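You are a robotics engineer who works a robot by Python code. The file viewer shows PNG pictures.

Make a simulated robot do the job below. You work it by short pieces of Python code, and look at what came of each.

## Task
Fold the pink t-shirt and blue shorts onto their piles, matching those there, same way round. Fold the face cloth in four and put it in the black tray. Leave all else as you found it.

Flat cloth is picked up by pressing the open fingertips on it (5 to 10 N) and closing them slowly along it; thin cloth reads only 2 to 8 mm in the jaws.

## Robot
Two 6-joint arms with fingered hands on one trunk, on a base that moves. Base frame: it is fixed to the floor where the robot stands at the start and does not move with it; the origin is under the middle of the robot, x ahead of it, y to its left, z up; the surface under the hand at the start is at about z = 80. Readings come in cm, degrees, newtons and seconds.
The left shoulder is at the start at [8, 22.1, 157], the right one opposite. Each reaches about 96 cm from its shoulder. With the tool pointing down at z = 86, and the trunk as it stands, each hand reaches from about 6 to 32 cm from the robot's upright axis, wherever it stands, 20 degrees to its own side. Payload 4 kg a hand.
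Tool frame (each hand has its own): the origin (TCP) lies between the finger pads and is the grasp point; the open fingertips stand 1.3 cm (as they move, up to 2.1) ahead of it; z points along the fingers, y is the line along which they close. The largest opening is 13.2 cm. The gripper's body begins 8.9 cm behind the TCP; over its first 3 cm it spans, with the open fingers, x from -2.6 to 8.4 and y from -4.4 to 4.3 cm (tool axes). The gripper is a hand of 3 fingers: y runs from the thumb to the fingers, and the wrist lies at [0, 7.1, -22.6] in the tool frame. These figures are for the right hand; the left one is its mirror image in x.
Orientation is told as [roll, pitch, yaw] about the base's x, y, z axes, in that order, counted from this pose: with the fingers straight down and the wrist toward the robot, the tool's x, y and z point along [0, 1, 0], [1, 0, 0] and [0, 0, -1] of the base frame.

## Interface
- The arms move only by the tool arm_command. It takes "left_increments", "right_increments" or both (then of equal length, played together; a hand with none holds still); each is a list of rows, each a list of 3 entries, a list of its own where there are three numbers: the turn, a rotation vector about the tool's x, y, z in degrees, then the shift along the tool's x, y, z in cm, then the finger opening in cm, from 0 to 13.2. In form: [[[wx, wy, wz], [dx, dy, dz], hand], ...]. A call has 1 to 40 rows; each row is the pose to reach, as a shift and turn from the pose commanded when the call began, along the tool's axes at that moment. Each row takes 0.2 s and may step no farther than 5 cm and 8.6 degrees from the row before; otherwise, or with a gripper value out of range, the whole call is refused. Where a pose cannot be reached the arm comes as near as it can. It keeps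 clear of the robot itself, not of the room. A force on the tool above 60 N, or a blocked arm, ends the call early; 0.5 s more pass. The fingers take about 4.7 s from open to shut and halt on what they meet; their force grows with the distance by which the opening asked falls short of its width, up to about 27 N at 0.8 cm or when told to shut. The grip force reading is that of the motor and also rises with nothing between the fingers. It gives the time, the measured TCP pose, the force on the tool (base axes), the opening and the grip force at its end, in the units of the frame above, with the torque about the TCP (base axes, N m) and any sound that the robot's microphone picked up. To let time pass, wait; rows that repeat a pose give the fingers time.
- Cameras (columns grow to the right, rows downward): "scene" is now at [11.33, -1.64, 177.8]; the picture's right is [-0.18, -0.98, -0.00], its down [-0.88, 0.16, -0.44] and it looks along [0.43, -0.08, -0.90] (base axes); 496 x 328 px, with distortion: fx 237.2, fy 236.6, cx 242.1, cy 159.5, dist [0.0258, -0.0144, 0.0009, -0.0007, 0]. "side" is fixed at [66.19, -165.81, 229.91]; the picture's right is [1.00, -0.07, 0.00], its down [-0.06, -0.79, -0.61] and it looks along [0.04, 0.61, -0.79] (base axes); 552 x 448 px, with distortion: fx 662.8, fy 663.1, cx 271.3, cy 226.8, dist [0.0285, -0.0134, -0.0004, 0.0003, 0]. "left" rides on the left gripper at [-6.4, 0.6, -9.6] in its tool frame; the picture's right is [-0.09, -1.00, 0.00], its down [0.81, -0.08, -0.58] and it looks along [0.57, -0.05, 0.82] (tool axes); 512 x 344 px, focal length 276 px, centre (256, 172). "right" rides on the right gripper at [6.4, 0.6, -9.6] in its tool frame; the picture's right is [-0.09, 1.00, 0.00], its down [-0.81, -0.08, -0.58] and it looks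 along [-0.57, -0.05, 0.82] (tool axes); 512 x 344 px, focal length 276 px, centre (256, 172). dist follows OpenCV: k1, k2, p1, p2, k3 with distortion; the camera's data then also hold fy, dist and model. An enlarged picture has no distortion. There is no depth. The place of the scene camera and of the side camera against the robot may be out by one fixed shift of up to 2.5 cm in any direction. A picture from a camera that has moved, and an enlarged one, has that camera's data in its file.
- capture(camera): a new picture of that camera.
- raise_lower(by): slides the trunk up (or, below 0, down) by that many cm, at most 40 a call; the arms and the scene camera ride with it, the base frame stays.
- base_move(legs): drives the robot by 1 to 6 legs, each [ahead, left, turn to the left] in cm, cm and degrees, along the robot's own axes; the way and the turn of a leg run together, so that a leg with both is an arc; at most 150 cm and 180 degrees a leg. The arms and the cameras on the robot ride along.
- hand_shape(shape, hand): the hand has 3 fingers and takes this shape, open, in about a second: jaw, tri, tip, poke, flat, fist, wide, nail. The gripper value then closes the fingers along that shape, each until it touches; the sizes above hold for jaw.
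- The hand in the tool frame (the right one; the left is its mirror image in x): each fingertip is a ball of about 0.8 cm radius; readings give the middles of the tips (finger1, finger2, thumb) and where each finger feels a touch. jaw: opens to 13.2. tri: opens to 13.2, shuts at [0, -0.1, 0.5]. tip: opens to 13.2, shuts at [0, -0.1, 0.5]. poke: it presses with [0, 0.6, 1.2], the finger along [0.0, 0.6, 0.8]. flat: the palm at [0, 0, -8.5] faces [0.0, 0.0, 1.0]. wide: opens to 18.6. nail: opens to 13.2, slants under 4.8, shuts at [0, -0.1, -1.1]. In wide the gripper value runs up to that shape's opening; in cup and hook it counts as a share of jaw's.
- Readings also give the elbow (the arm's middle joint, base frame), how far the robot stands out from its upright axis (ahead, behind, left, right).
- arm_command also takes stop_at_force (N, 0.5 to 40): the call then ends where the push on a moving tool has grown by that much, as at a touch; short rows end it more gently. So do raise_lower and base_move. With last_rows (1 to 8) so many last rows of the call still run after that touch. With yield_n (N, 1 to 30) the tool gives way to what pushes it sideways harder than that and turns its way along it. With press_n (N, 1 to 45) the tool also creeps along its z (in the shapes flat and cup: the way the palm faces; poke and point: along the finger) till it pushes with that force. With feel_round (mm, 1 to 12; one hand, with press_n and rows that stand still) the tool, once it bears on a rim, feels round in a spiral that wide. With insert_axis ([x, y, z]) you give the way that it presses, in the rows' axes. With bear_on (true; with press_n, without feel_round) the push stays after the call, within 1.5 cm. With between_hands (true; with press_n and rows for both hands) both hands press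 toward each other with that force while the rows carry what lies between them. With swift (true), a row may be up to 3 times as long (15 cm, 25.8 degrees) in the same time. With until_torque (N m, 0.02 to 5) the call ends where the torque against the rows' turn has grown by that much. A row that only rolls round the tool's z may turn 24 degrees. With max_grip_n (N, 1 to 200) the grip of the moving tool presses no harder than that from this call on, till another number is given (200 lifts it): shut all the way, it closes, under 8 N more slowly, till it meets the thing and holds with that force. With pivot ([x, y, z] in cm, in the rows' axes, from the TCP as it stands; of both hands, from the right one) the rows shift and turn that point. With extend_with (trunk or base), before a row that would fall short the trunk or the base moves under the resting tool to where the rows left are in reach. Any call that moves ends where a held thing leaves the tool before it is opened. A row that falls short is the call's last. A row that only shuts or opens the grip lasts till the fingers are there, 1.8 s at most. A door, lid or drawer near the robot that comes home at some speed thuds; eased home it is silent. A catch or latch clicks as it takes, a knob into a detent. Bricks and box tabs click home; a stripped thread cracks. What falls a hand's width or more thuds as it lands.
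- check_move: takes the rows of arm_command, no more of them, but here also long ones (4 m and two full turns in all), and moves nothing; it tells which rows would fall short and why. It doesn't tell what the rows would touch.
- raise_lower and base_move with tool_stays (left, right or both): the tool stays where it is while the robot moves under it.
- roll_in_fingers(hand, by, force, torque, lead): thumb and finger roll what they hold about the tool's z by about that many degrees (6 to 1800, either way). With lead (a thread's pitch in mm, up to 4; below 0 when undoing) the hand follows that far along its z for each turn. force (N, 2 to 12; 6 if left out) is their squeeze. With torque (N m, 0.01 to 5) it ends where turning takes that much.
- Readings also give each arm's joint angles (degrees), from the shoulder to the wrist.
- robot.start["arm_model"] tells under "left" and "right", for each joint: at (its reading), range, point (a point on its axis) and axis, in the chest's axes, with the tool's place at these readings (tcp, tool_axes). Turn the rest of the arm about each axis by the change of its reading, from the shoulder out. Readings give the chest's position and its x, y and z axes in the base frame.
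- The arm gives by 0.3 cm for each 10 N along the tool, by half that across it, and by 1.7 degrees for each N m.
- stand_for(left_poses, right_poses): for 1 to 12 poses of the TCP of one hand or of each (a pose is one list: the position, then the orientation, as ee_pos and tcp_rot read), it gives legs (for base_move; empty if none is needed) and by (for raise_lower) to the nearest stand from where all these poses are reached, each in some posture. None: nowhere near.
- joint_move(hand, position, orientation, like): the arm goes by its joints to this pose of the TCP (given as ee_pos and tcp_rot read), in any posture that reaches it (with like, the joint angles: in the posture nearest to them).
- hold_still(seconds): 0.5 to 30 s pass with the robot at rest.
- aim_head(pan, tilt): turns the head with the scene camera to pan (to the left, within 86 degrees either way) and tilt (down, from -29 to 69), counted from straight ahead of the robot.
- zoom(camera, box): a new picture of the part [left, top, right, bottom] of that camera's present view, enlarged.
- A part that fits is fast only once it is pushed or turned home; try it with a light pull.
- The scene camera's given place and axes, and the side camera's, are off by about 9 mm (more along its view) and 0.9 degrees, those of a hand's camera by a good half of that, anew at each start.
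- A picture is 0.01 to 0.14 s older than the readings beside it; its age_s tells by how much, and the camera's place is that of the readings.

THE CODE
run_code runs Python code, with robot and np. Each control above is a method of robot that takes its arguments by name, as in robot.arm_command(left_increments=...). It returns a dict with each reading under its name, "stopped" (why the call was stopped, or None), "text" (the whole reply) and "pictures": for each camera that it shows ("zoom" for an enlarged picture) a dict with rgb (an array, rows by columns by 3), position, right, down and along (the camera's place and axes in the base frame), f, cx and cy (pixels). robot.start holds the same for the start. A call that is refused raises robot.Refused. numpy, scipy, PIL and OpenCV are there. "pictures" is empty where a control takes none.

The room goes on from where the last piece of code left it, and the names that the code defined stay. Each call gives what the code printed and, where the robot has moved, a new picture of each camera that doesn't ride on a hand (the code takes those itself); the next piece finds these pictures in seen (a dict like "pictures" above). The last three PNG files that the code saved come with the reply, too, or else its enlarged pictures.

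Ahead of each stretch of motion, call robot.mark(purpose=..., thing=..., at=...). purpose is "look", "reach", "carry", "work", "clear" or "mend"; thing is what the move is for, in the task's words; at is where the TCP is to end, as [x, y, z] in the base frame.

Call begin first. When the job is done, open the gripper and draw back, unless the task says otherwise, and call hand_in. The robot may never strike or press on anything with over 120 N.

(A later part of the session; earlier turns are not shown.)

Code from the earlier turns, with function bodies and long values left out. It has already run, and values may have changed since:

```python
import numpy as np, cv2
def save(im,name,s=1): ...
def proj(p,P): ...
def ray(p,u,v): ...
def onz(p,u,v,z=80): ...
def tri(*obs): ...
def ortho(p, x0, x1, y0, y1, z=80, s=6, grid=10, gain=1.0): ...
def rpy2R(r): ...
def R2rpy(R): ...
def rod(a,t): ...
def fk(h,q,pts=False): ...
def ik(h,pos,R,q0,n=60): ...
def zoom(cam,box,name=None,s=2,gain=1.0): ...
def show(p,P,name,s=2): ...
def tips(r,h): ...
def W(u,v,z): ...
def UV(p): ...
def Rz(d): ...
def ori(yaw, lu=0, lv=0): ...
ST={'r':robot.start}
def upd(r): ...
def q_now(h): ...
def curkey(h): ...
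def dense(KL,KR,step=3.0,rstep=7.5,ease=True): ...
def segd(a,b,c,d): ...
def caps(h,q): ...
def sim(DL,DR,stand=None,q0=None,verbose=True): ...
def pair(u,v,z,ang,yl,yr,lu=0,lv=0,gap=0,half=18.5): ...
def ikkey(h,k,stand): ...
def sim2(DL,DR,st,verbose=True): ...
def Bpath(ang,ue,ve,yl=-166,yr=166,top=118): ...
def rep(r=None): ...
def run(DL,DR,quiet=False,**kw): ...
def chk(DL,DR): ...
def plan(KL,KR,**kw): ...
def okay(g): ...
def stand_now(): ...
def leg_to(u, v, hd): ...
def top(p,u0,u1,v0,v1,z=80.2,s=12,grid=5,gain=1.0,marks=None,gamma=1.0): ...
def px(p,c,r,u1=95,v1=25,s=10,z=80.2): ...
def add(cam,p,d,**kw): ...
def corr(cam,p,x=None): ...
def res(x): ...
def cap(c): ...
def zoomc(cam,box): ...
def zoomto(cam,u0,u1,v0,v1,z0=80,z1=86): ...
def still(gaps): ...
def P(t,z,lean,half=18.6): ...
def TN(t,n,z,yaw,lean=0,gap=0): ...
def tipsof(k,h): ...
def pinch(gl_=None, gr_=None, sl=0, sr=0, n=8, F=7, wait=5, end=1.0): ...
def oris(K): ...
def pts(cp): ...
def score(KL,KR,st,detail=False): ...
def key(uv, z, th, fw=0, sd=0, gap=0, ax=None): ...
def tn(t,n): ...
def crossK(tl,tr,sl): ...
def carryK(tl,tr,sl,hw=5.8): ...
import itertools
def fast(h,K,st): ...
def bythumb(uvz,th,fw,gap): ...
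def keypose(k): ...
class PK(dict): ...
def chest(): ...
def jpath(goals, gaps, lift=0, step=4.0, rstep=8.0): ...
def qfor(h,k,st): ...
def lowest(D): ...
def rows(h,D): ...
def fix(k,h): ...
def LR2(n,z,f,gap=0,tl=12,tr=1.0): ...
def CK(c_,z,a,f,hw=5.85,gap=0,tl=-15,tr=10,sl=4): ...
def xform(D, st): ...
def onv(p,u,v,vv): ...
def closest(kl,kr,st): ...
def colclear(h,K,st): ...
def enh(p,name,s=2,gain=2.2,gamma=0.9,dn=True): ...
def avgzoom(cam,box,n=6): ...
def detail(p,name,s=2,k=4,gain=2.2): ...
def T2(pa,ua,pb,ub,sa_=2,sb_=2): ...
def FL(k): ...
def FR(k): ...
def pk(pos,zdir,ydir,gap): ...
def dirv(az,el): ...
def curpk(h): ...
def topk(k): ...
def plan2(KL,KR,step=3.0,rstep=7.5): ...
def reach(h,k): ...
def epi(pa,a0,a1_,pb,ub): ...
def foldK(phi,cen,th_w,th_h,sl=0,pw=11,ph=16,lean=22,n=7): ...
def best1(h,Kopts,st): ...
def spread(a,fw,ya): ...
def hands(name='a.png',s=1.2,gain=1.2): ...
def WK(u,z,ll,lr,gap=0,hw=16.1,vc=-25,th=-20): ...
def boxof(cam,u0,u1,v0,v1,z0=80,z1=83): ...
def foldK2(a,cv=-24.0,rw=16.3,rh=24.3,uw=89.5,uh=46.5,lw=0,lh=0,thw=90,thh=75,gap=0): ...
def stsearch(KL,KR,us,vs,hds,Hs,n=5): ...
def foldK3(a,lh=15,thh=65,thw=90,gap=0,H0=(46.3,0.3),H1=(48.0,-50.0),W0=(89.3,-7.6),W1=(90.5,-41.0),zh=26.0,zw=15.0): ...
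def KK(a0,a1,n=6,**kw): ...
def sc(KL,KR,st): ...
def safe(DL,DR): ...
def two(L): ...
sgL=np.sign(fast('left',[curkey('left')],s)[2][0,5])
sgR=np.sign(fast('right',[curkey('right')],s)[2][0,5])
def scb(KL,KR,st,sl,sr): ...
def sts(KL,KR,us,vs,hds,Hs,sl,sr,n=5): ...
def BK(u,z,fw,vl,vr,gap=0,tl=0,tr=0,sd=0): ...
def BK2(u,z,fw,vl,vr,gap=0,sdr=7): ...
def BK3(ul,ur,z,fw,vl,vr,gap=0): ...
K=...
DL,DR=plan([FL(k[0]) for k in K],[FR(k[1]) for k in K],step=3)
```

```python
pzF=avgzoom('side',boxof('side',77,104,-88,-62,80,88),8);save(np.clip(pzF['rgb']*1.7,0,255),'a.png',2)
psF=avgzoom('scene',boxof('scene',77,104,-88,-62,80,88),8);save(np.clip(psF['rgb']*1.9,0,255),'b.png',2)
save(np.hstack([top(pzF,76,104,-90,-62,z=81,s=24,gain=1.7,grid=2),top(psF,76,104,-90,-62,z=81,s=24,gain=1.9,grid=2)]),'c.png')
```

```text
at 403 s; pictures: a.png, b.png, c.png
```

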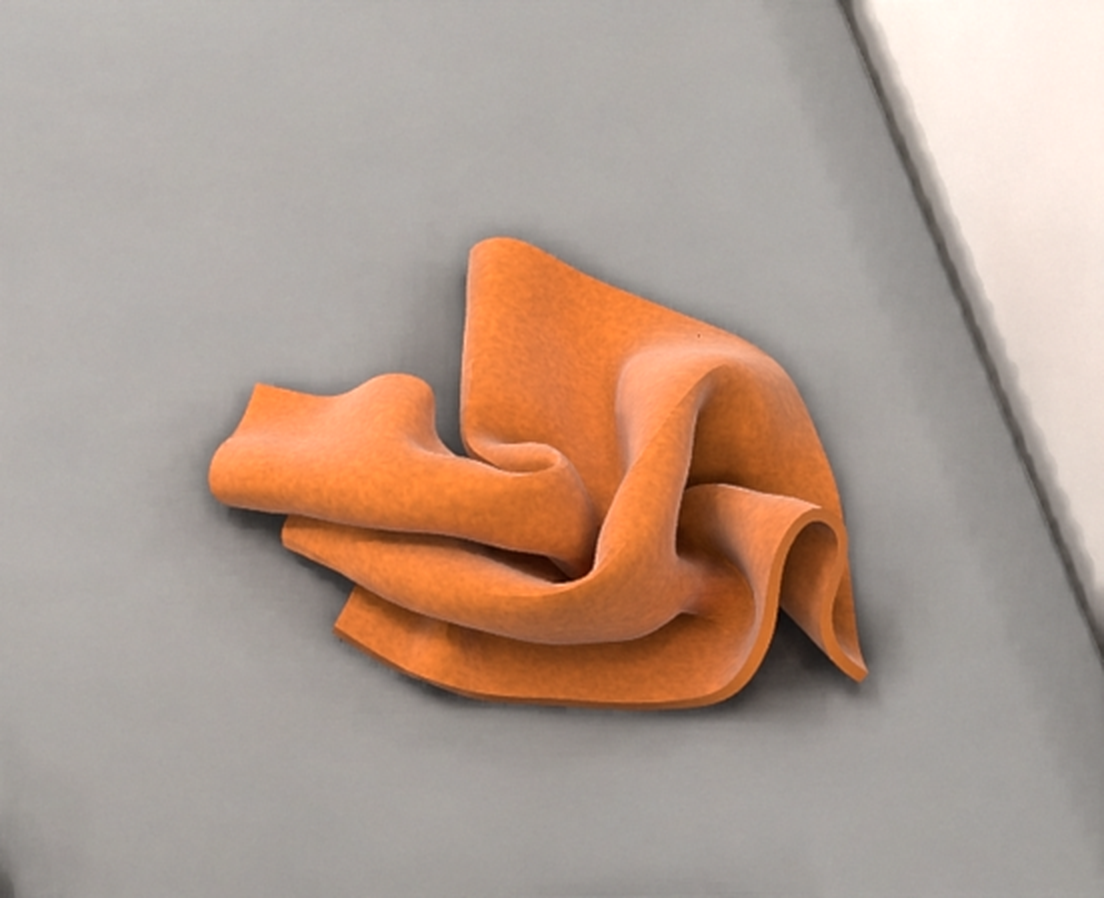

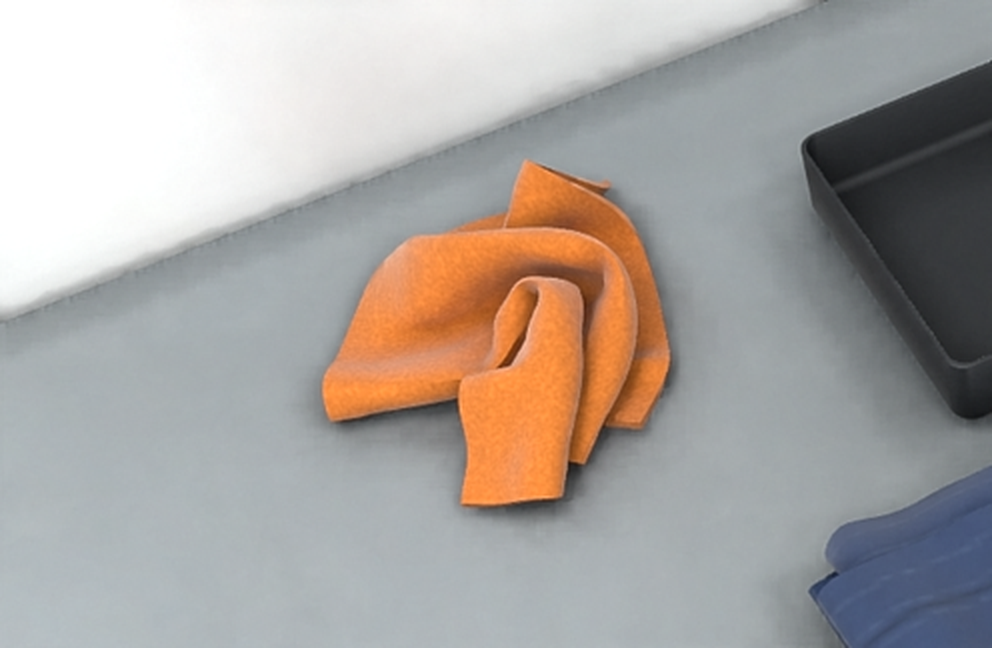

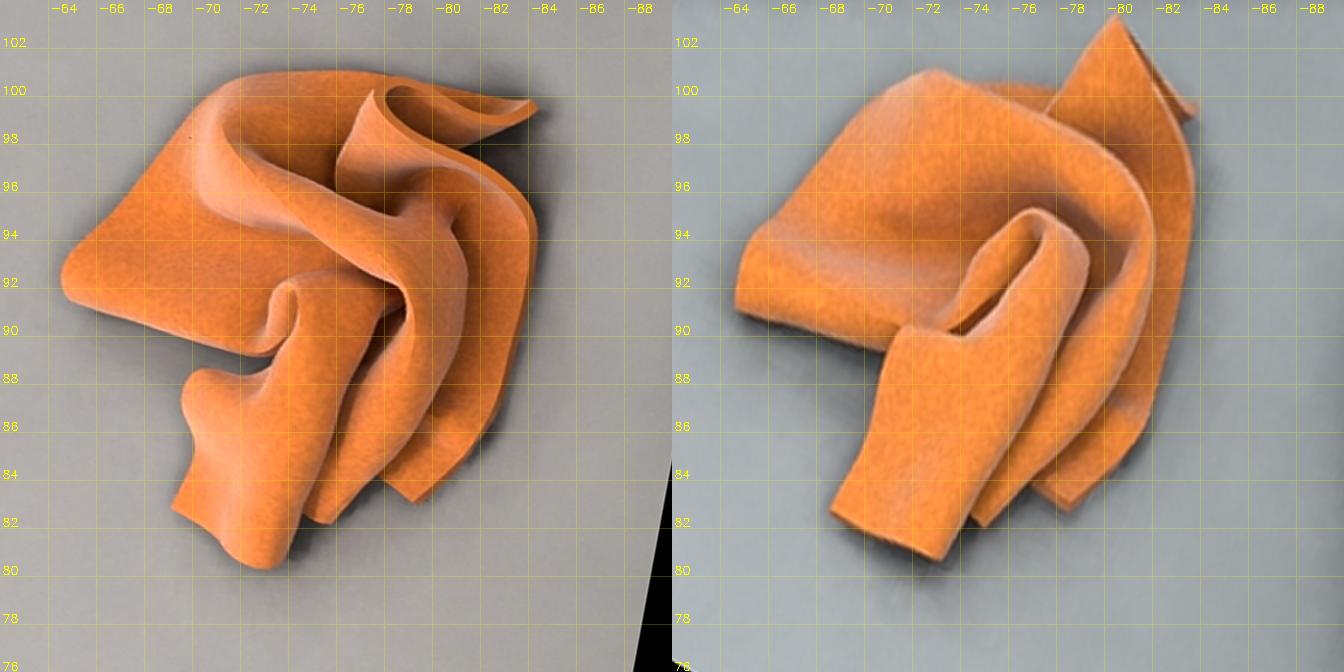

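```python
def pair(c,z,th,d,fw=0,tl=0,tr=0,sl=0,sr=0,gap=0):
    # two hands abreast, facing th; sl/sr: outward lean of the hands' bodies
    n=np.array([-np.sin(np.radians(th)),np.cos(np.radians(th))]);c=np.array(c,float)
    return key(c+n*d/2,z,th+tl,fw,-sl,gap,th),key(c-n*d/2,z,th+tr,fw,sr,gap,th)
def footok(st,m=4):
    R2=Rz(st[2])[:2,:2]
    for L in ((41,-114),(41,48)):
        p=R2.T@(np.array(L)-np.array(st[:2]))
        if np.hypot(max(0,p[0]-26,-29-p[0]),max(0,abs(p[1])-23))<m+3: return False
    return True
def sts(KL,KR,us,vs,hds,Hs,sl=None,sr=None,n=3):
    sl=sgL if sl is None else sl;sr=sgR if sr is None else sr
    out=sorted([(round(float(scb(KL,KR,st,sl,sr)),1),tuple(float(x) for x in st)) for st in itertools.product(us,vs,hds,Hs) if footok(st)],key=lambda x:-x[0]);return out[:n]
import time;t0=time.time()
for tl,tr,s in ((0,10,8),(-10,15,6),(-10,15,10),(0,20,10),(-15,20,6)):
    TLk,TRk=two([pair((u,-103.5),z,0,11.8,fw,tl,tr,s,s) for u,z,fw in ((95,102,25),(95,98,25),(86,92,22),(78.5,86,15))])
    print(tl,tr,s,sts(TLk,TRk,[16,20,24],np.arange(-86,-60,4),[-40,-30,-20,-10,0],[132,138,144]))
print(time.time()-t0)
```

```text
0 10 8 [(15.8, (24.0, -70.0, -20.0, 144.0)), (15.2, (24.0, -74.0, -10.0, 144.0)), (15.0, (20.0, -70.0, -20.0, 138.0))]
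-10 15 6 [(14.5, (16.0, -78.0, -10.0, 138.0)), (14.5, (20.0, -78.0, -20.0, 138.0)), (14.5, (20.0, -78.0, -20.0, 144.0))]
-10 15 10 [(19.3, (16.0, -78.0, -10.0, 132.0)), (19.3, (20.0, -82.0, 0.0, 138.0)), (19.3, (20.0, -78.0, -20.0, 132.0))]
0 20 10 [(19.3, (16.0, -78.0, -10.0, 132.0)), (19.3, (20.0, -82.0, 0.0, 132.0)), (19.3, (20.0, -82.0, 0.0, 138.0))]
-15 20 6 [(14.5, (16.0, -78.0, -10.0, 132.0)), (14.5, (16.0, -78.0, -10.0, 138.0)), (14.5, (20.0, -82.0, 0.0, 138.0))]
1.4539470672607422
at 403 s; pictures: none, as the robot has not moved
```

```python
def fold1K(c,phi,d=27):
    e=np.array([np.cos(np.radians(phi)),np.sin(np.radians(phi))]);c=np.array(c,float)
    return [pair(c+e*x,z,phi,d,fw,0,8) for x,z,fw in ((-7.5,114,10),(-6,108,5),(13,90,0),(7,94,10),(-5.5,83,20))]
pickL=[key((82.5,-71),81.4,-30),key((78,-56),88,-15),key((78,-56),88,-15)]
pickR=[key((72,-85),92,0),key((80,-82),90,-5),key((83.3,-79.5),81.4,-10)]
res=[]
for phi in (-15,0,15):
  for c in itertools.product((56,62,68,74),(-62,-54,-46)):
    F=fold1K(c,phi);KL_=np.array(pickL+[k[0] for k in F]);KR_=np.array(pickR+[k[1] for k in F])
    a=sts(KL_,KR_,[16,20,24],np.arange(-56,-10,6),[-40,-30,-20,-10,0],[138,144],n=1)[0]
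    BL,BR=two([pair(c,z,phi+90,11.8,fw,0,12,8,8) for z,fw in ((81.4,0),(92,5),(100,15))])
    b=sts(BL,BR,[20,24],np.arange(-92,-60,4),[20,30,40,50,60,70],[144],n=1)[0]
    print(phi,c,a,b)
```

```text
-15 (56, -62) (-8.8, (20.0, -32.0, -30.0, 138.0)) (17.1, (20.0, -92.0, 40.0, 144.0))
-15 (56, -54) (-12.9, (20.0, -32.0, -30.0, 138.0)) (17.1, (20.0, -84.0, 30.0, 144.0))
-15 (56, -46) (-19.1, (24.0, -26.0, -30.0, 138.0)) (17.1, (20.0, -76.0, 30.0, 144.0))
-15 (62, -62) (-5.8, (24.0, -32.0, -30.0, 138.0)) (14.7, (24.0, -88.0, 30.0, 144.0))
-15 (62, -54) (-9.2, (24.0, -32.0, -30.0, 144.0)) (16.8, (24.0, -88.0, 30.0, 144.0))
-15 (62, -46) (-15.2, (24.0, -26.0, -30.0, 138.0)) (16.8, (24.0, -80.0, 30.0, 144.0))
-15 (68, -62) (-2.1, (24.0, -32.0, -30.0, 138.0)) (11.4, (24.0, -88.0, 20.0, 144.0))
-15 (68, -54) (-7.9, (24.0, -32.0, -30.0, 138.0)) (14.9, (24.0, -88.0, 30.0, 144.0))
-15 (68, -46) (-14.3, (24.0, -26.0, -30.0, 138.0)) (16.3, (24.0, -84.0, 40.0, 144.0))
-15 (74, -62) (1.7, (24.0, -32.0, -30.0, 138.0)) (8.7, (24.0, -88.0, 20.0, 144.0))
-15 (74, -54) (-3.7, (24.0, -32.0, -30.0, 138.0)) (11.8, (24.0, -88.0, 40.0, 144.0))
-15 (74, -46) (-14.3, (24.0, -26.0, -30.0, 138.0)) (12.7, (24.0, -84.0, 50.0, 144.0))
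0 (56, -62) (-9.6, (20.0, -44.0, -20.0, 144.0)) (8.7, (20.0, -92.0, 40.0, 144.0))
0 (56, -54) (-12.2, (16.0, -38.0, -20.0, 138.0)) (13.0, (24.0, -88.0, 40.0, 144.0))
0 (56, -46) (-16.0, (24.0, -32.0, -30.0, 144.0)) (15.3, (24.0, -88.0, 40.0, 144.0))
0 (62, -62) (-6.2, (20.0, -44.0, -20.0, 144.0)) (5.6, (20.0, -92.0, 40.0, 144.0))
0 (62, -54) (-8.0, (24.0, -38.0, -20.0, 144.0)) (9.3, (24.0, -88.0, 40.0, 144.0))
0 (62, -46) (-14.0, (24.0, -32.0, -20.0, 138.0)) (11.8, (24.0, -88.0, 40.0, 144.0))
0 (68, -62) (-1.7, (24.0, -38.0, -30.0, 144.0)) (2.0, (24.0, -88.0, 30.0, 144.0))
0 (68, -54) (-5.3, (20.0, -44.0, -10.0, 138.0)) (6.1, (24.0, -88.0, 30.0, 144.0))
0 (68, -46) (-10.7, (24.0, -32.0, -20.0, 138.0)) (7.5, (24.0, -84.0, 40.0, 144.0))
0 (74, -62) (-1.4, (24.0, -38.0, -30.0, 144.0)) (-0.0, (24.0, -68.0, 50.0, 144.0))
0 (74, -54) (-2.7, (20.0, -38.0, -20.0, 138.0)) (2.3, (24.0, -88.0, 40.0, 144.0))
0 (74, -46) (-5.4, (20.0, -38.0, -20.0, 138.0)) (3.8, (24.0, -84.0, 50.0, 144.0))
15 (56, -62) (-12.0, (16.0, -44.0, -20.0, 144.0)) (-0.9, (20.0, -92.0, 50.0, 144.0))
15 (56, -54) (-11.3, (16.0, -44.0, -20.0, 144.0)) (2.3, (20.0, -92.0, 40.0, 144.0))
15 (56, -46) (-15.6, (16.0, -38.0, -20.0, 138.0)) (6.5, (24.0, -88.0, 40.0, 144.0))
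15 (62, -62) (-9.7, (16.0, -44.0, -20.0, 144.0)) (-1.6, (20.0, -84.0, 60.0, 144.0))
15 (62, -54) (-9.0, (20.0, -44.0, -20.0, 144.0)) (-0.2, (24.0, -84.0, 50.0, 144.0))
15 (62, -46) (-12.2, (16.0, -38.0, -20.0, 138.0)) (1.3, (24.0, -88.0, 40.0, 144.0))
15 (68, -62) (-5.2, (24.0, -44.0, -10.0, 144.0)) (-1.5, (20.0, -84.0, 50.0, 144.0))
15 (68, -54) (-4.1, (24.0, -44.0, -10.0, 144.0)) (-0.3, (24.0, -76.0, 60.0, 144.0))
15 (68, -46) (-9.6, (24.0, -44.0, 0.0, 138.0)) (-0.3, (24.0, -68.0, 60.0, 144.0))
15 (74, -62) (-4.1, (24.0, -44.0, -10.0, 144.0)) (-0.8, (20.0, -84.0, 40.0, 144.0))
15 (74, -54) (-4.1, (24.0, -44.0, -10.0, 144.0)) (-0.8, (20.0, -76.0, 40.0, 144.0))
15 (74, -46) (-4.8, (24.0, -44.0, 0.0, 138.0)) (-0.5, (24.0, -80.0, 60.0, 144.0))
at 403 s; pictures: none, as the robot has not moved
```

```python
for thr in (-25,-15,-5,5):
    pickL=np.array([key((82.5,-71),81.4,-33),key((78,-54),86,-15),key((78,-54),86,-15),key((74,-50),100,-15,8),key((70,-48),113,-15,15)])
    pickR=np.array([key((72,-85),92,thr+10),key((80,-82),90,thr),key((83.3,-78.5),81.4,thr),key((74,-77),100,thr+15,8),key((66,-74),113,15,15)])
    print(thr,sts(pickL,pickR,[21,24],np.arange(-60,-20,4),[-50,-40,-30,-20,-10,0],[126,132,138,144],n=3))
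for phi in (-30,-15):
  for c in ((56,-48),(60,-48)):
    e=np.array([np.cos(np.radians(phi)),np.sin(np.radians(phi))])
    KL_,KR_=two([pair(np.array(c)+e*x,z,phi,26,fw,0,25) for x,z,fw in ((-7.5,114,10),(-6,108,5),(13,90,0),(7,94,10),(-5.5,83,20))])
    print(phi,c,sts(KL_,KR_,np.arange(0,25,4),np.arange(-44,10,4),[-50,-40,-30,-20,-10,0],[138,144],n=3))
    BL,BR=two([pair(c,z,phi+90,11.8,fw,0,12,8,8) for z,fw in ((81.4,0),(92,5),(100,15))])
    print('     B',sts(BL,BR,[16,20,24],np.arange(-92,-56,4),[10,20,30,40,50,60],[138,144],n=3))
```

```text
-25 [(-6.1, (24.0, -24.0, -30.0, 126.0)), (-6.5, (24.0, -24.0, -40.0, 126.0)), (-7.7, (21.0, -24.0, -30.0, 126.0))]
-15 [(2.6, (24.0, -28.0, -30.0, 132.0)), (1.0, (24.0, -32.0, -30.0, 138.0)), (0.1, (24.0, -32.0, -20.0, 132.0))]
-5 [(4.6, (21.0, -40.0, -20.0, 138.0)), (4.3, (24.0, -40.0, -20.0, 138.0)), (4.0, (24.0, -32.0, -30.0, 138.0))]
5 [(4.6, (21.0, -40.0, -20.0, 138.0)), (4.3, (24.0, -40.0, -20.0, 138.0)), (3.3, (24.0, -32.0, -30.0, 138.0))]
-30 (56, -48) [(11.9, (16.0, -4.0, -40.0, 144.0)), (11.7, (12.0, -8.0, -30.0, 144.0)), (11.6, (16.0, -8.0, -40.0, 144.0))]
     B [(16.9, (16.0, -68.0, 20.0, 144.0)), (16.9, (16.0, -68.0, 30.0, 144.0)), (16.7, (20.0, -68.0, 30.0, 144.0))]
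-30 (60, -48) [(11.9, (20.0, -4.0, -40.0, 144.0)), (11.7, (16.0, -8.0, -30.0, 144.0)), (11.6, (20.0, -8.0, -40.0, 144.0))]
     B [(17.1, (16.0, -68.0, 20.0, 144.0)), (16.9, (20.0, -68.0, 20.0, 144.0)), (16.9, (20.0, -68.0, 30.0, 144.0))]
-15 (56, -48) [(12.4, (4.0, -20.0, -20.0, 144.0)), (11.4, (4.0, -16.0, -20.0, 144.0)), (10.8, (8.0, -16.0, -20.0, 144.0))]
     B [(17.1, (24.0, -76.0, 40.0, 144.0)), (17.0, (20.0, -80.0, 30.0, 144.0)), (16.9, (20.0, -76.0, 30.0, 144.0))]
-15 (60, -48) [(12.4, (8.0, -20.0, -20.0, 144.0)), (11.4, (8.0, -16.0, -20.0, 144.0)), (10.8, (12.0, -16.0, -20.0, 144.0))]
     B [(17.0, (24.0, -80.0, 30.0, 144.0)), (16.9, (24.0, -76.0, 30.0, 144.0)), (16.8, (24.0, -80.0, 40.0, 144.0))]
at 403 s; pictures: none, as the robot has not moved
```

```python
def PK_(thl,thr):
    L=np.array([key((82.5,-71),81.4,thl),key((76,-54),86,-10),key((76,-54),86,-10),key((70,-48),100,-10,8),key((66,-44),113,-10,15)])
    R=np.array([key((66,-88),94,thr+10),key((79,-81),90,thr),key((83.3,-78.5),81.4,thr),key((72,-74),100,thr+15,8),key((62,-70),113,15,15)])
    return L,R
for thl,thr in ((-33,-10),(-25,-10),(-25,-15),(-25,-20)):
    L,R=PK_(thl,thr)
    o=sts(L,R,[22,24],np.arange(-48,-20,2),[-40,-35,-30,-25,-20,-15],[129,132,135,138,141],n=2);print(thl,thr,o);score(L,R,o[0][1],True)
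L=np.array([key((82.5,-71),81.4,-33),key((76,-54),86,-10),key((76,-54),86,-10),key((74,-50),100,-10,8),key((70,-48),113,-10,15)])
R=np.array([key((70,-92),94,-40),key((79,-81),90,-40),key((83.3,-79),81.4,-40),key((76,-77),100,-30,8),key((68,-74),113,-20,15)])
print(sts(L,R,[20,24],np.arange(-70,-40,4),[-30,-20,-10,0],[132,138,144],sl=sgL,sr=-sgR))
```

```text
-33 -10 [(1.9, (22.0, -36.0, -20.0, 135.0)), (1.2, (24.0, -36.0, -20.0, 138.0))]
L [ 72.  77.   3.   2.   2.  36.   4. 125.  64.] R [ 89.  85.   6.  23.   4.  46.   2. 128.  71.] clear 9.1 2
-25 -10 [(1.1, (22.0, -34.0, -25.0, 135.0)), (1.1, (24.0, -34.0, -25.0, 138.0))]
L [ 74.  76.   2.   2.   1.  40.   5. 122.  63.] R [ 94.  88.  11.  14.   6.  42.   5. 128.  79.] clear 8.5 2
-25 -15 [(0.9, (24.0, -32.0, -30.0, 138.0)), (0.3, (24.0, -32.0, -25.0, 135.0))]
L [ 72.  71.   1.   2.   4.  39.  10. 118.  60.] R [ 97.  86.  14.   6.  10.  34.   1. 126.  82.] clear 7.5 2
-25 -20 [(-2.2, (24.0, -28.0, -35.0, 135.0)), (-2.9, (24.0, -28.0, -30.0, 132.0))]
L [ 73.  76.   3.   3.  -1.  43.   7. 113.  65.] R [ 96.  93.  21.  -1.   8.  30.  -2. 123.  95.] clear 6.2 2
[(3.3, (24.0, -50.0, -10.0, 144.0)), (2.0, (20.0, -50.0, -20.0, 144.0)), (1.5, (20.0, -46.0, -20.0, 144.0))]
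at 403 s; pictures: none, as the robot has not moved
```

```python
def PK_(thl,thr):
    L=np.array([key((82.5,-71),81.4,thl),key((77,-55),86,-15),key((77,-55),86,-15),key((80,-56),100,-15,10),key((82,-56),112,-15,20)])
    R=np.array([key((68,-88),94,thr+10),key((79,-81),90,thr),key((83.3,-78.5),81.4,thr),key((78,-79),100,thr+15,10),key((75,-81),112,10,20)])
    return L,R
for thl,thr in ((-33,-5),(-33,-10),(-30,-15),(-30,-20)):
    L,R=PK_(thl,thr)
    o=sts(L,R,[22,24],np.arange(-48,-20,2),[-40,-35,-30,-25,-20,-15],[126,129,132,135,138,141],n=2);print(thl,thr,o);score(L,R,o[0][1],True)
```

```text
-33 -5 [(10.9, (24.0, -34.0, -30.0, 135.0)), (10.3, (24.0, -32.0, -30.0, 132.0))]
L [ 83.  78.  28.  15.  22.  46.  11. 133. 105.] R [ 97.  93.  41.  13.  26.  43.  12. 128. 124.] clear 9.0 2
-33 -10 [(8.8, (24.0, -28.0, -30.0, 126.0)), (8.8, (24.0, -26.0, -35.0, 126.0))]
L [ 80.  90.  38.  11.  16.  52.  10. 129. 119.] R [ 95. 104.  49.  20.  19.  54.   9. 123. 134.] clear 7.7 2
-30 -15 [(5.4, (24.0, -24.0, -35.0, 126.0)), (5.3, (24.0, -26.0, -35.0, 129.0))]
L [ 82.  92.  41.   5.  17.  50.  12. 126. 124.] R [ 99. 110.  60.   6.  23.  46.   7. 122. 147.] clear 5.9 2
-30 -20 [(1.3, (24.0, -24.0, -35.0, 129.0)), (0.5, (24.0, -24.0, -35.0, 126.0))]
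L [ 82.  90.  41.   1.  19.  44.  14. 127. 124.] R [ 99. 107.  59.   2.  25.  39.   1. 122. 147.] clear 5.3 2
at 403 s; pictures: none, as the robot has not moved
```

```python
P=(24,-34,-30,135)
leg=leg_to(*P[:3]);print(leg)
robot.mark(purpose='reach',thing='face cloth, near left corner',at=W(82.5,-71,82.3).tolist())
r=upd(robot.base_move(legs=[leg]));print(r['stopped'],stand_now().round(1));rep()
dz=stand_now()[3]-P[3]
kl=FL(key((80.5,-69.5),89+dz,-31,0,0,3.2));kr=FR(key((67,-88),94+dz,2,0,0,3.2))
DL,DR=plan([kl],[kr],step=4)
if not r['stopped'] and safe(DL,DR):
    run(DL,DR,quiet=True)
    r=upd(robot.raise_lower(by=-dz));rep();print(stand_now().round(1))
    pl,pr=hands('a.png',1.5,1.3)
    save(top(pl,76,96,-86,-62,z=81.2,s=32,gain=1.4,grid=2),'b.png')
```

```text
[11.073766362608177, 37.23137343577227, -11.100000000000001]
None [ 24.3 -34.1 -30.1 144. ]
t 405.2 stopped: None
  left [  61.7  -56.7   98.  -189.9   14.    -2.9] gap 3.97 grip 0.1 F [-0.4, 0.0, 0.1] q [ -47.   -0.  116.  -48.  -89. -123.]
  right [  56.   -79.9   97.8 -184.3   15.2    4. ] gap 3.94 grip 0.1 F [0.6, 1.5, -0.8] q [ 14.  -4. 120.  37. -74. 145.]
n 8 L err 0.0@5 mg 17 jump 8 | R err 0.0@2 mg 24 jump 5 | clear 11.4@0 [ -25.   33.   74.  -16.  -70. -155.] [  7.  26.  94.  24. -87. 146.]
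t 410.0 stopped: None
  left [  80.6  -69.4   89.1 -210.9   -0.1   -0.2] gap 3.3 grip 0.0 F [-0.3, 0.0, 0.1] q [ -25.   32.   76.  -16.  -71. -155.]
  right [  67.1  -87.9   94.1 -178.    -0.     0. ] gap 3.36 grip 0.1 F [0.2, 1.0, 0.7] q [  7.  25.  96.  24. -88. 147.]
[ 24.3 -34.  -30.  135. ]
at 410 s; pictures: scene, side, a.png, b.png
```

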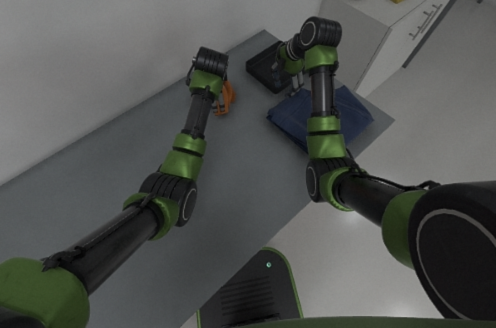

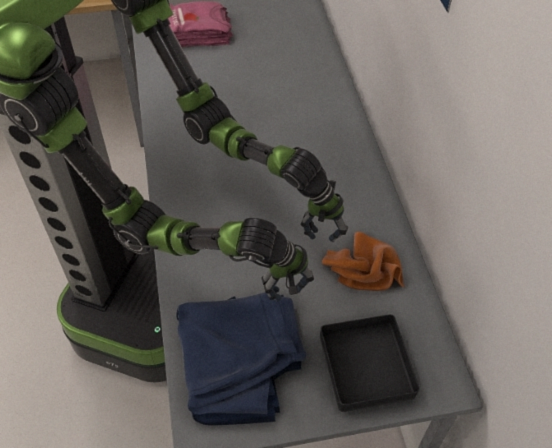

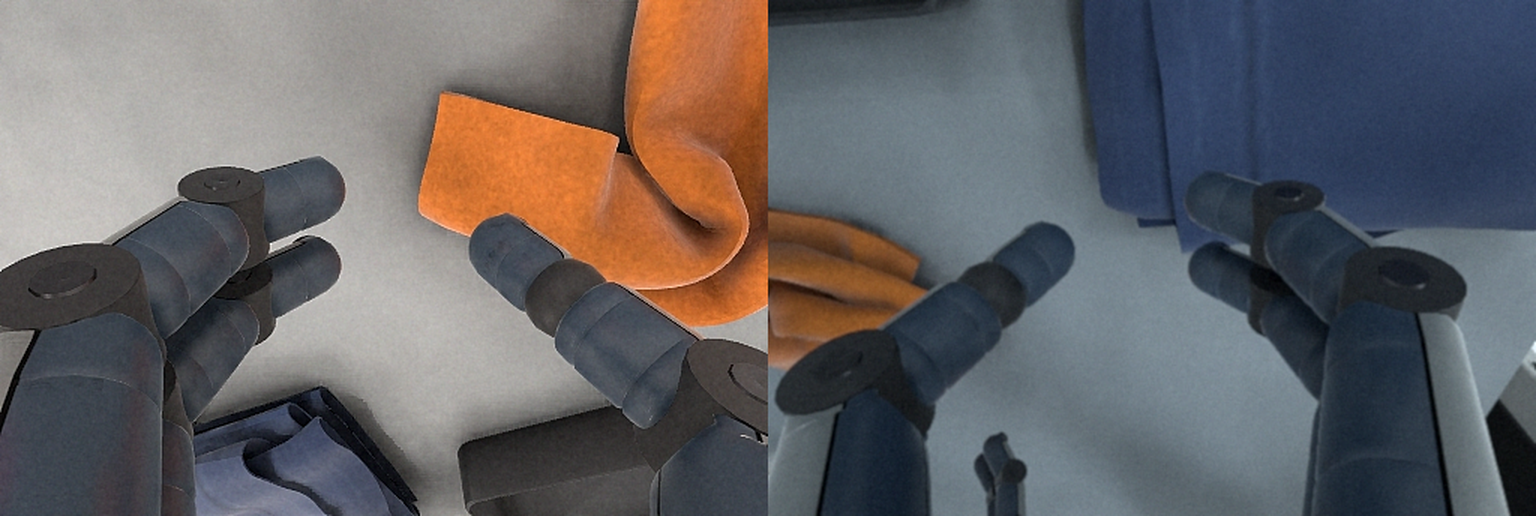

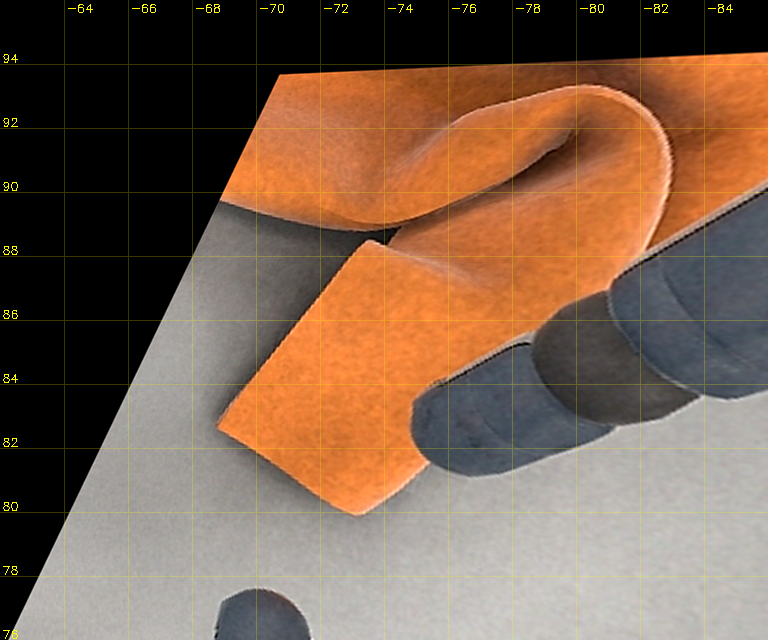

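```python
kl=FL(key((82.5,-70.8),82.3,-32,2,0,3.2))
DL,DR=plan([FL(key((82.2,-70.6),85.5,-32,1,0,3.2)),kl],None,step=2)
if safe(DL,DR):
    run(DL,DR)
    pl=cap('left');save(np.clip(pl['rgb']*1.3,0,255),'a.png',1.6)
    robot.mark(purpose='work',thing='face cloth, pinch the corner',at=W(81.5,-70.2,81.4).tolist())
    r=pinch(3.2,None,0.7,0,n=8,F=7,wait=5,end=0.6)
    pl=cap('left');save(np.clip(pl['rgb']*1.3,0,255),'b.png',1.8)
    pz=avgzoom('side',boxof('side',74,102,-88,-62,80,88),3);save(np.clip(pz['rgb']*1.7,0,255),'c.png',1.6)
    print([l for l in ST['r']['text'].split('\n') if 'touch' in l or 'fingertips' in l])
```

```text
n 6 L err 0.0@5 mg 17 jump 4 | R err 0.0@0 mg 99 jump 0 | clear 10.5@3 [ -24.   34.   59.  -18.  -55. -152.] [  7.  25.  96.  24. -88. 147.]
t 411.8 stopped: None
  left [  82.6  -70.8   82.2 -212.     1.7   -0.8] gap 3.3 grip 0.0 F [-0.5, -0.8, 2.4] q [ -24.   34.   61.  -18.  -56. -153.]
  right [  67.1  -87.9   94.  -177.9   -0.1    0.1] gap 3.36 grip 0.1 F [-0.3, 0.9, 0.9] q [  7.  25.  95.  24. -88. 147.]
t 415.0 stopped: None
  left [  81.9  -70.4   81.6 -212.     1.9   -1.1] gap 0.93 grip 27.2 F [1.7, -0.8, 8.8] q [ -24.   32.   62.  -19.  -56. -152.]
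  right [  67.1  -87.8   94.  -177.9   -0.1    0.1] gap 3.36 grip 0.1 F [-0.2, 0.7, 0.6] q [  7.  25.  95.  24. -88. 147.]
['left_fingertips: [[-1.24, 0.3, 0.12], [1.18, 0.82, 0.32], [0.04, -0.54, -0.12]]', 'right_fingertips: [[1.17, 2.3, 0.54], [-1.22, 2.39, 0.45], [-0.04, -2.56, 0.47]]']
at 415 s; pictures: scene, side, a.png, b.png, c.png
```

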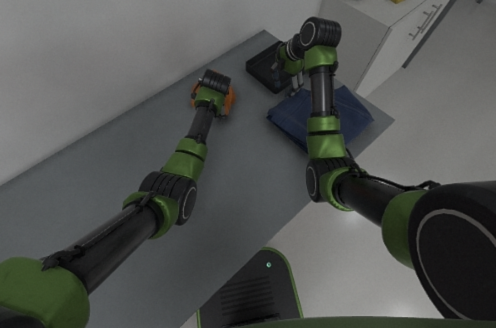

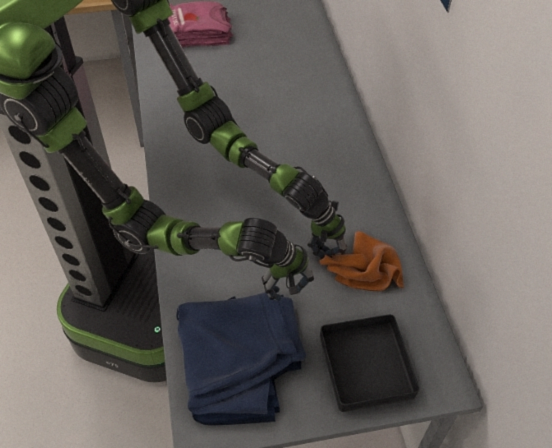

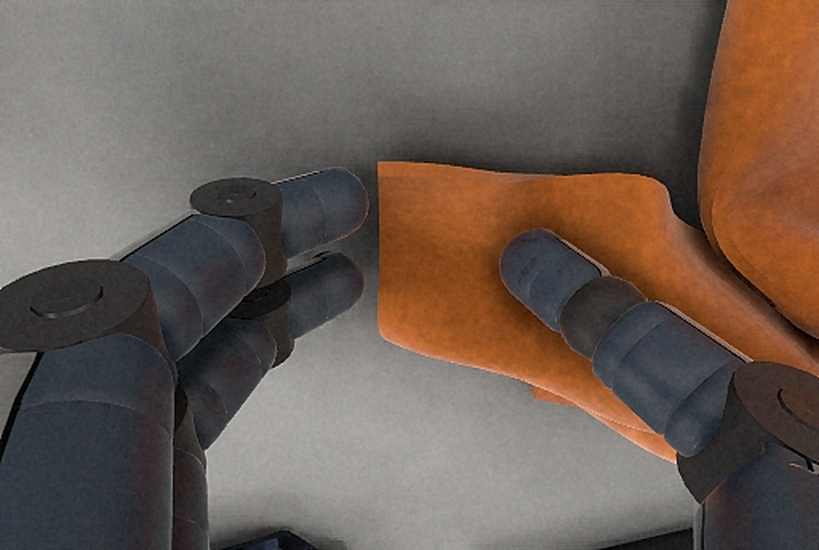

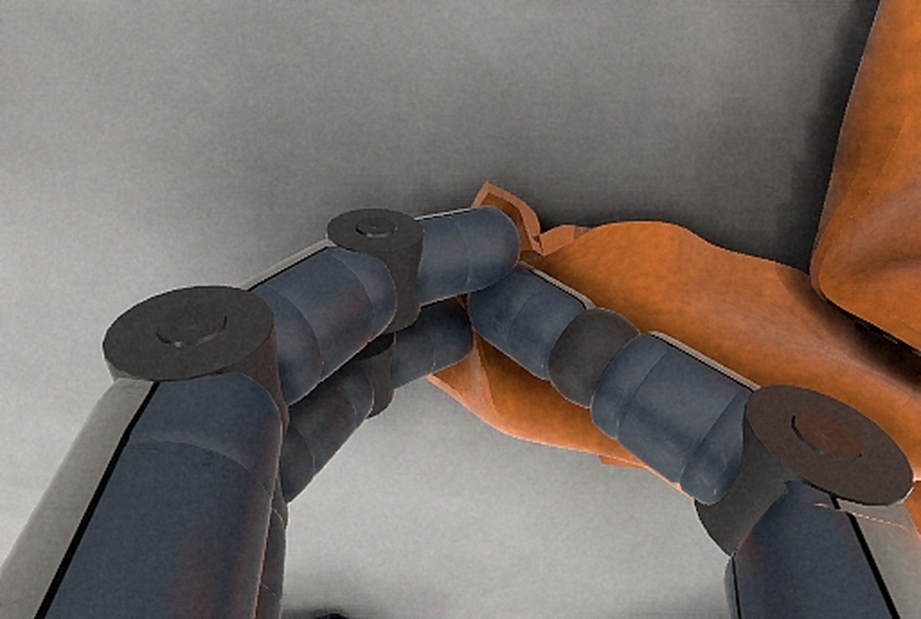

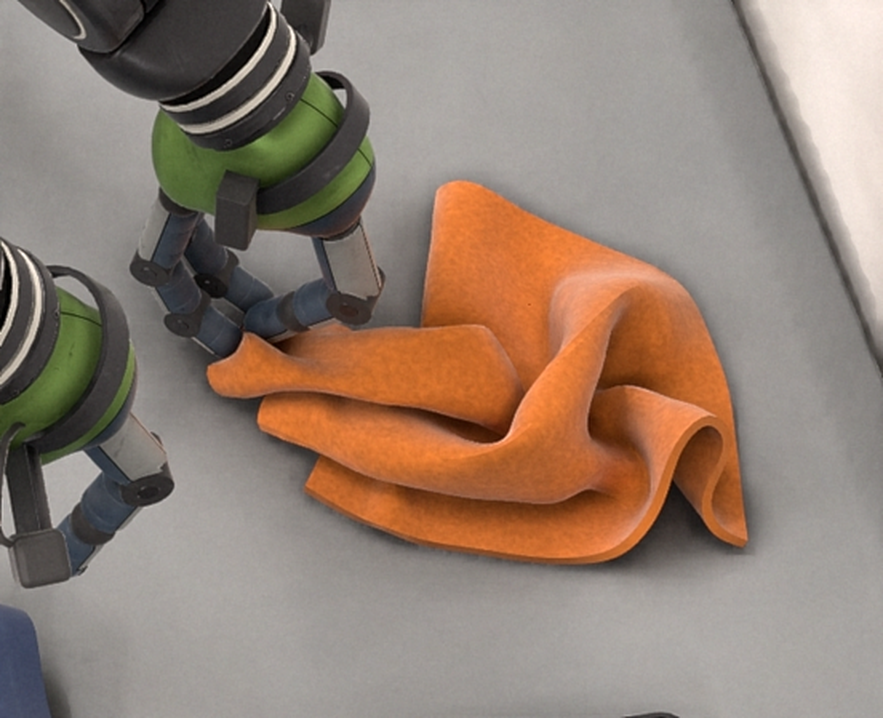

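```python
KL=[FL(key((81.3,-69.3),85,-30,2,0,0)),FL(key((79,-61),87,-22,2,0,0)),FL(key((77.5,-54),86,-15,2,0,0))]
DL,DR=plan(KL,None,step=1.8)
if safe(DL,DR):
    robot.mark(purpose='work',thing='face cloth, draw its near edge open',at=W(77.5,-54,86).tolist())
    run(DL,DR)
    hands('a.png',1.5,1.3)
    pz=avgzoom('side',boxof('side',72,104,-88,-50,80,88),3);save(np.clip(pz['rgb']*1.7,0,255),'c.png',1.8)
    ps=avgzoom('scene',boxof('scene',72,104,-88,-50,80,88),3)
    save(np.hstack([top(pz,72,104,-88,-50,z=80.6,s=18,gain=1.7,grid=2),top(ps,72,104,-88,-50,z=80.6,s=18,gain=1.9,grid=2)]),'b.png')
```

```text
n 13 L err 0.0@12 mg 20 jump 5 | R err 0.0@0 mg 99 jump 0 | clear 10.8@0 [ -19.   10.  102.  -23.  -77. -147.] [  7.  25.  95.  24. -88. 147.]
t 418.1 stopped: None
  left [  77.4  -53.8   85.7 -195.1    1.6   -0.1] gap 0.74 grip 26.9 F [0.1, -0.3, 0.8] q [ -19.   10.  103.  -23.  -77. -148.]
  right [  67.2  -87.8   94.  -178.    -0.1    0.1] gap 3.36 grip 0.0 F [-0.6, 0.8, 0.9] q [  7.  25.  95.  24. -88. 147.]
at 418 s; pictures: scene, side, a.png, c.png, b.png
```

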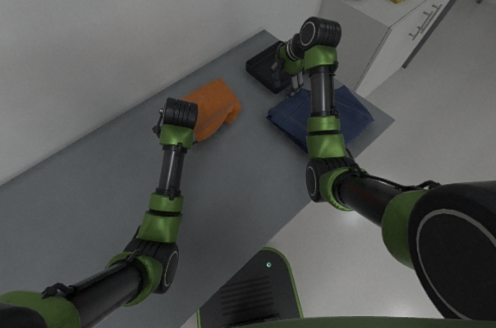

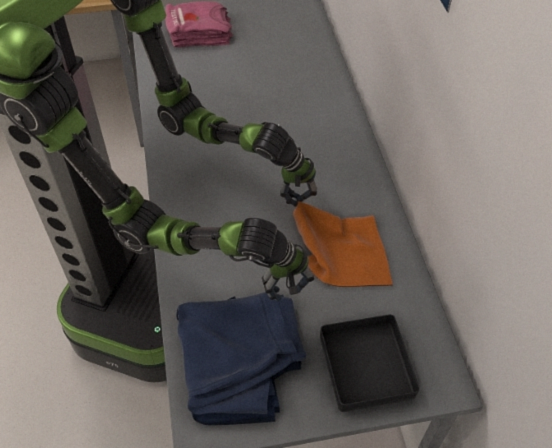

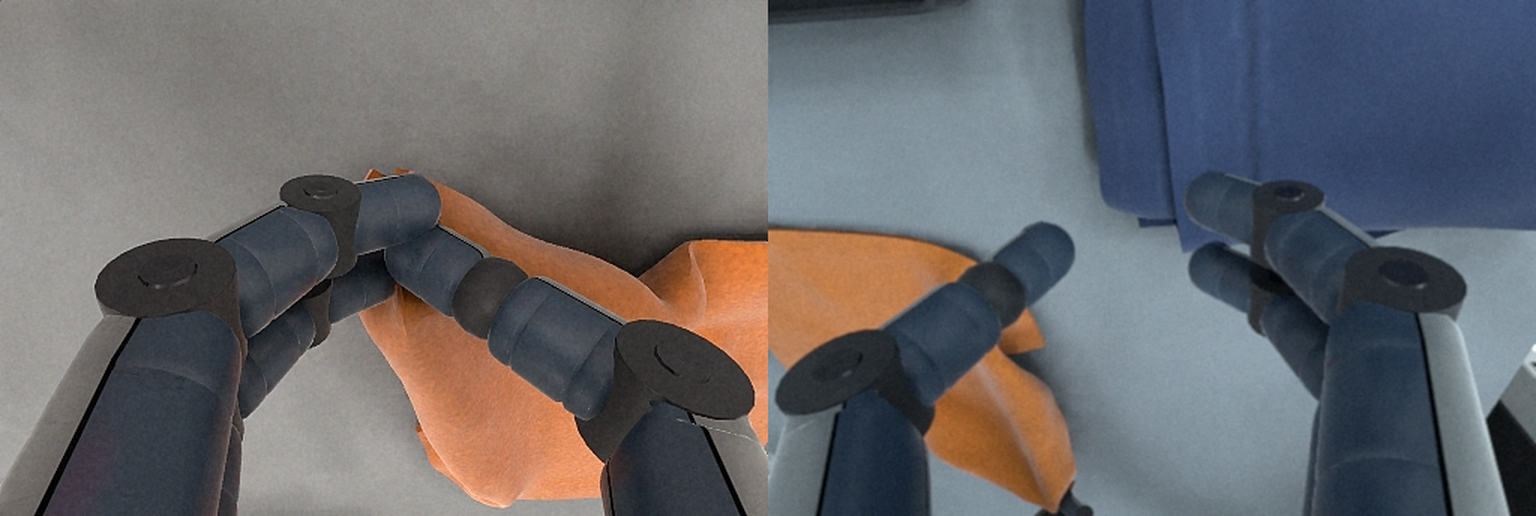

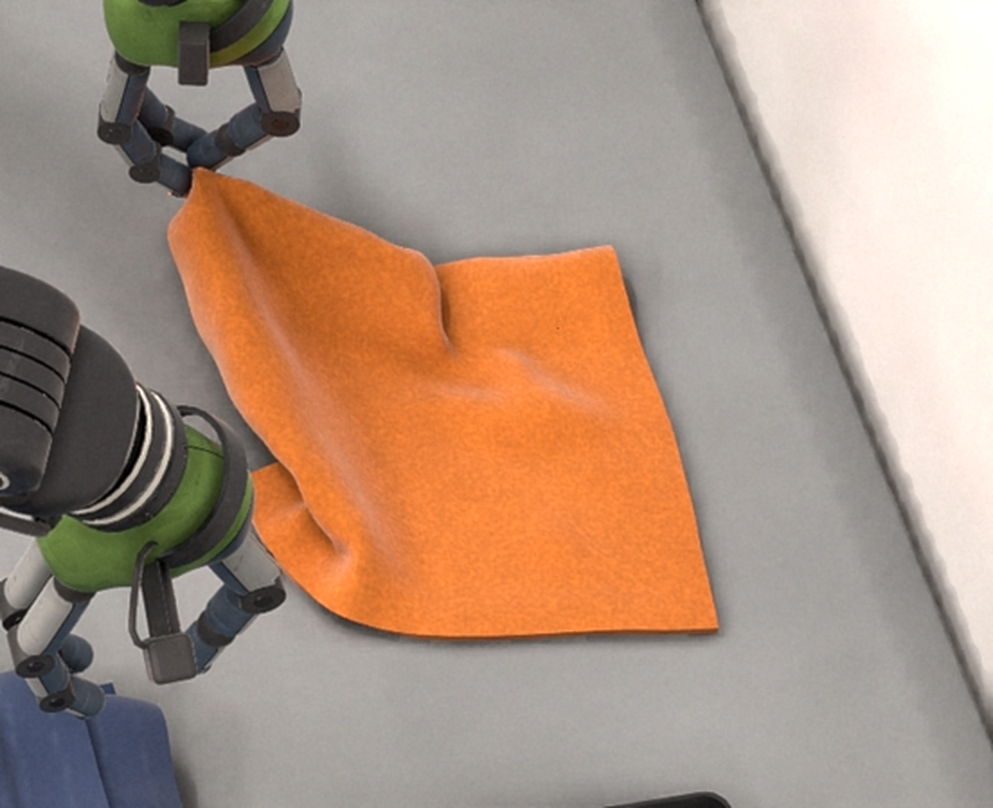

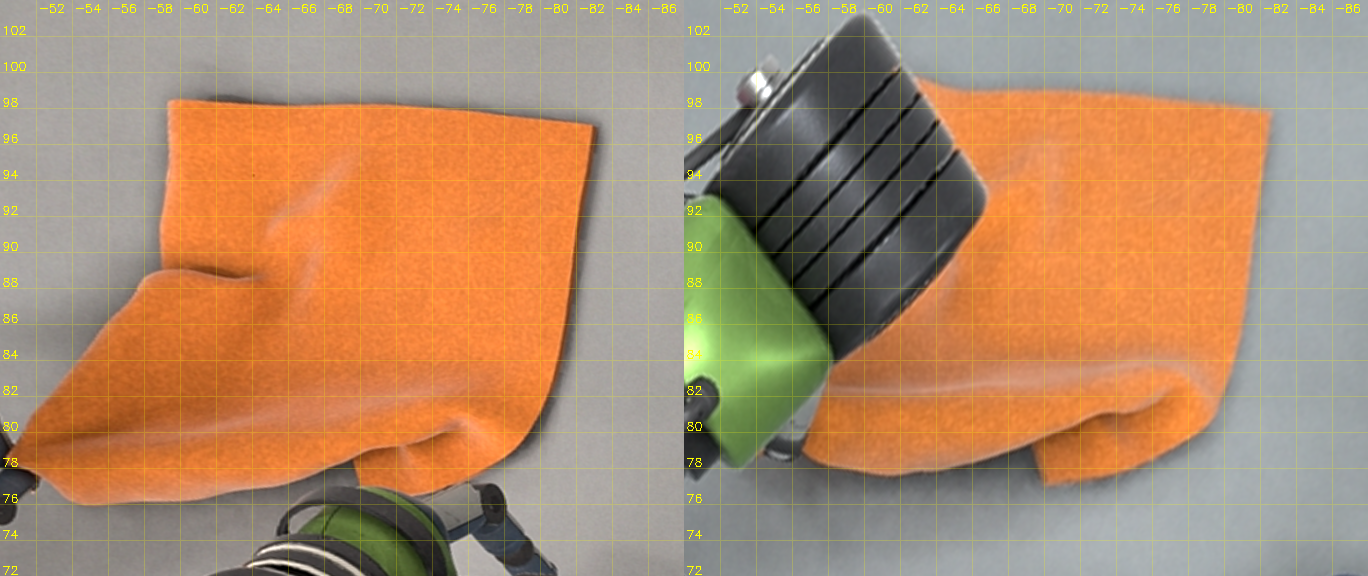

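```python
KL=[FL(key((75,-54.5),92,-15,4,0,0)),FL(key((70,-56),98,-13,8,0,0))]
DL,DR=plan(KL,None,step=1.8)
if safe(DL,DR):
    robot.mark(purpose='work',thing='face cloth, draw its near edge open',at=W(70,-56,98).tolist())
    run(DL,DR)
    hands('a.png',1.5,1.3)
    pz=avgzoom('side',boxof('side',66,102,-88,-50,80,98),3);save(np.clip(pz['rgb']*1.7,0,255),'c.png',1.8)
    ps=avgzoom('scene',boxof('scene',66,104,-88,-50,80,90),3)
    save(np.hstack([top(pz,66,102,-88,-50,z=80.6,s=18,gain=1.7,grid=2),top(ps,66,102,-88,-50,z=80.6,s=18,gain=1.9,grid=2)]),'b.png')
```

```text
n 11 L err 0.0@10 mg 20 jump 2 | R err 0.0@0 mg 99 jump 0 | clear 16.3@10 [ -32.   12.  120.  -35.  -95. -146.] [  7.  25.  95.  24. -88. 147.]
t 420.9 stopped: None
  left [  70.   -56.    98.  -192.8    7.6   -2.1] gap 0.74 grip 26.6 F [-1.0, 0.3, -0.8] q [ -32.   11.  121.  -34.  -96. -146.]
  right [  67.2  -87.8   94.  -177.9   -0.1    0.1] gap 3.36 grip 0.0 F [-0.4, 0.9, 1.0] q [  7.  25.  95.  24. -88. 147.]
at 421 s; pictures: scene, side, a.png, c.png, b.png
```

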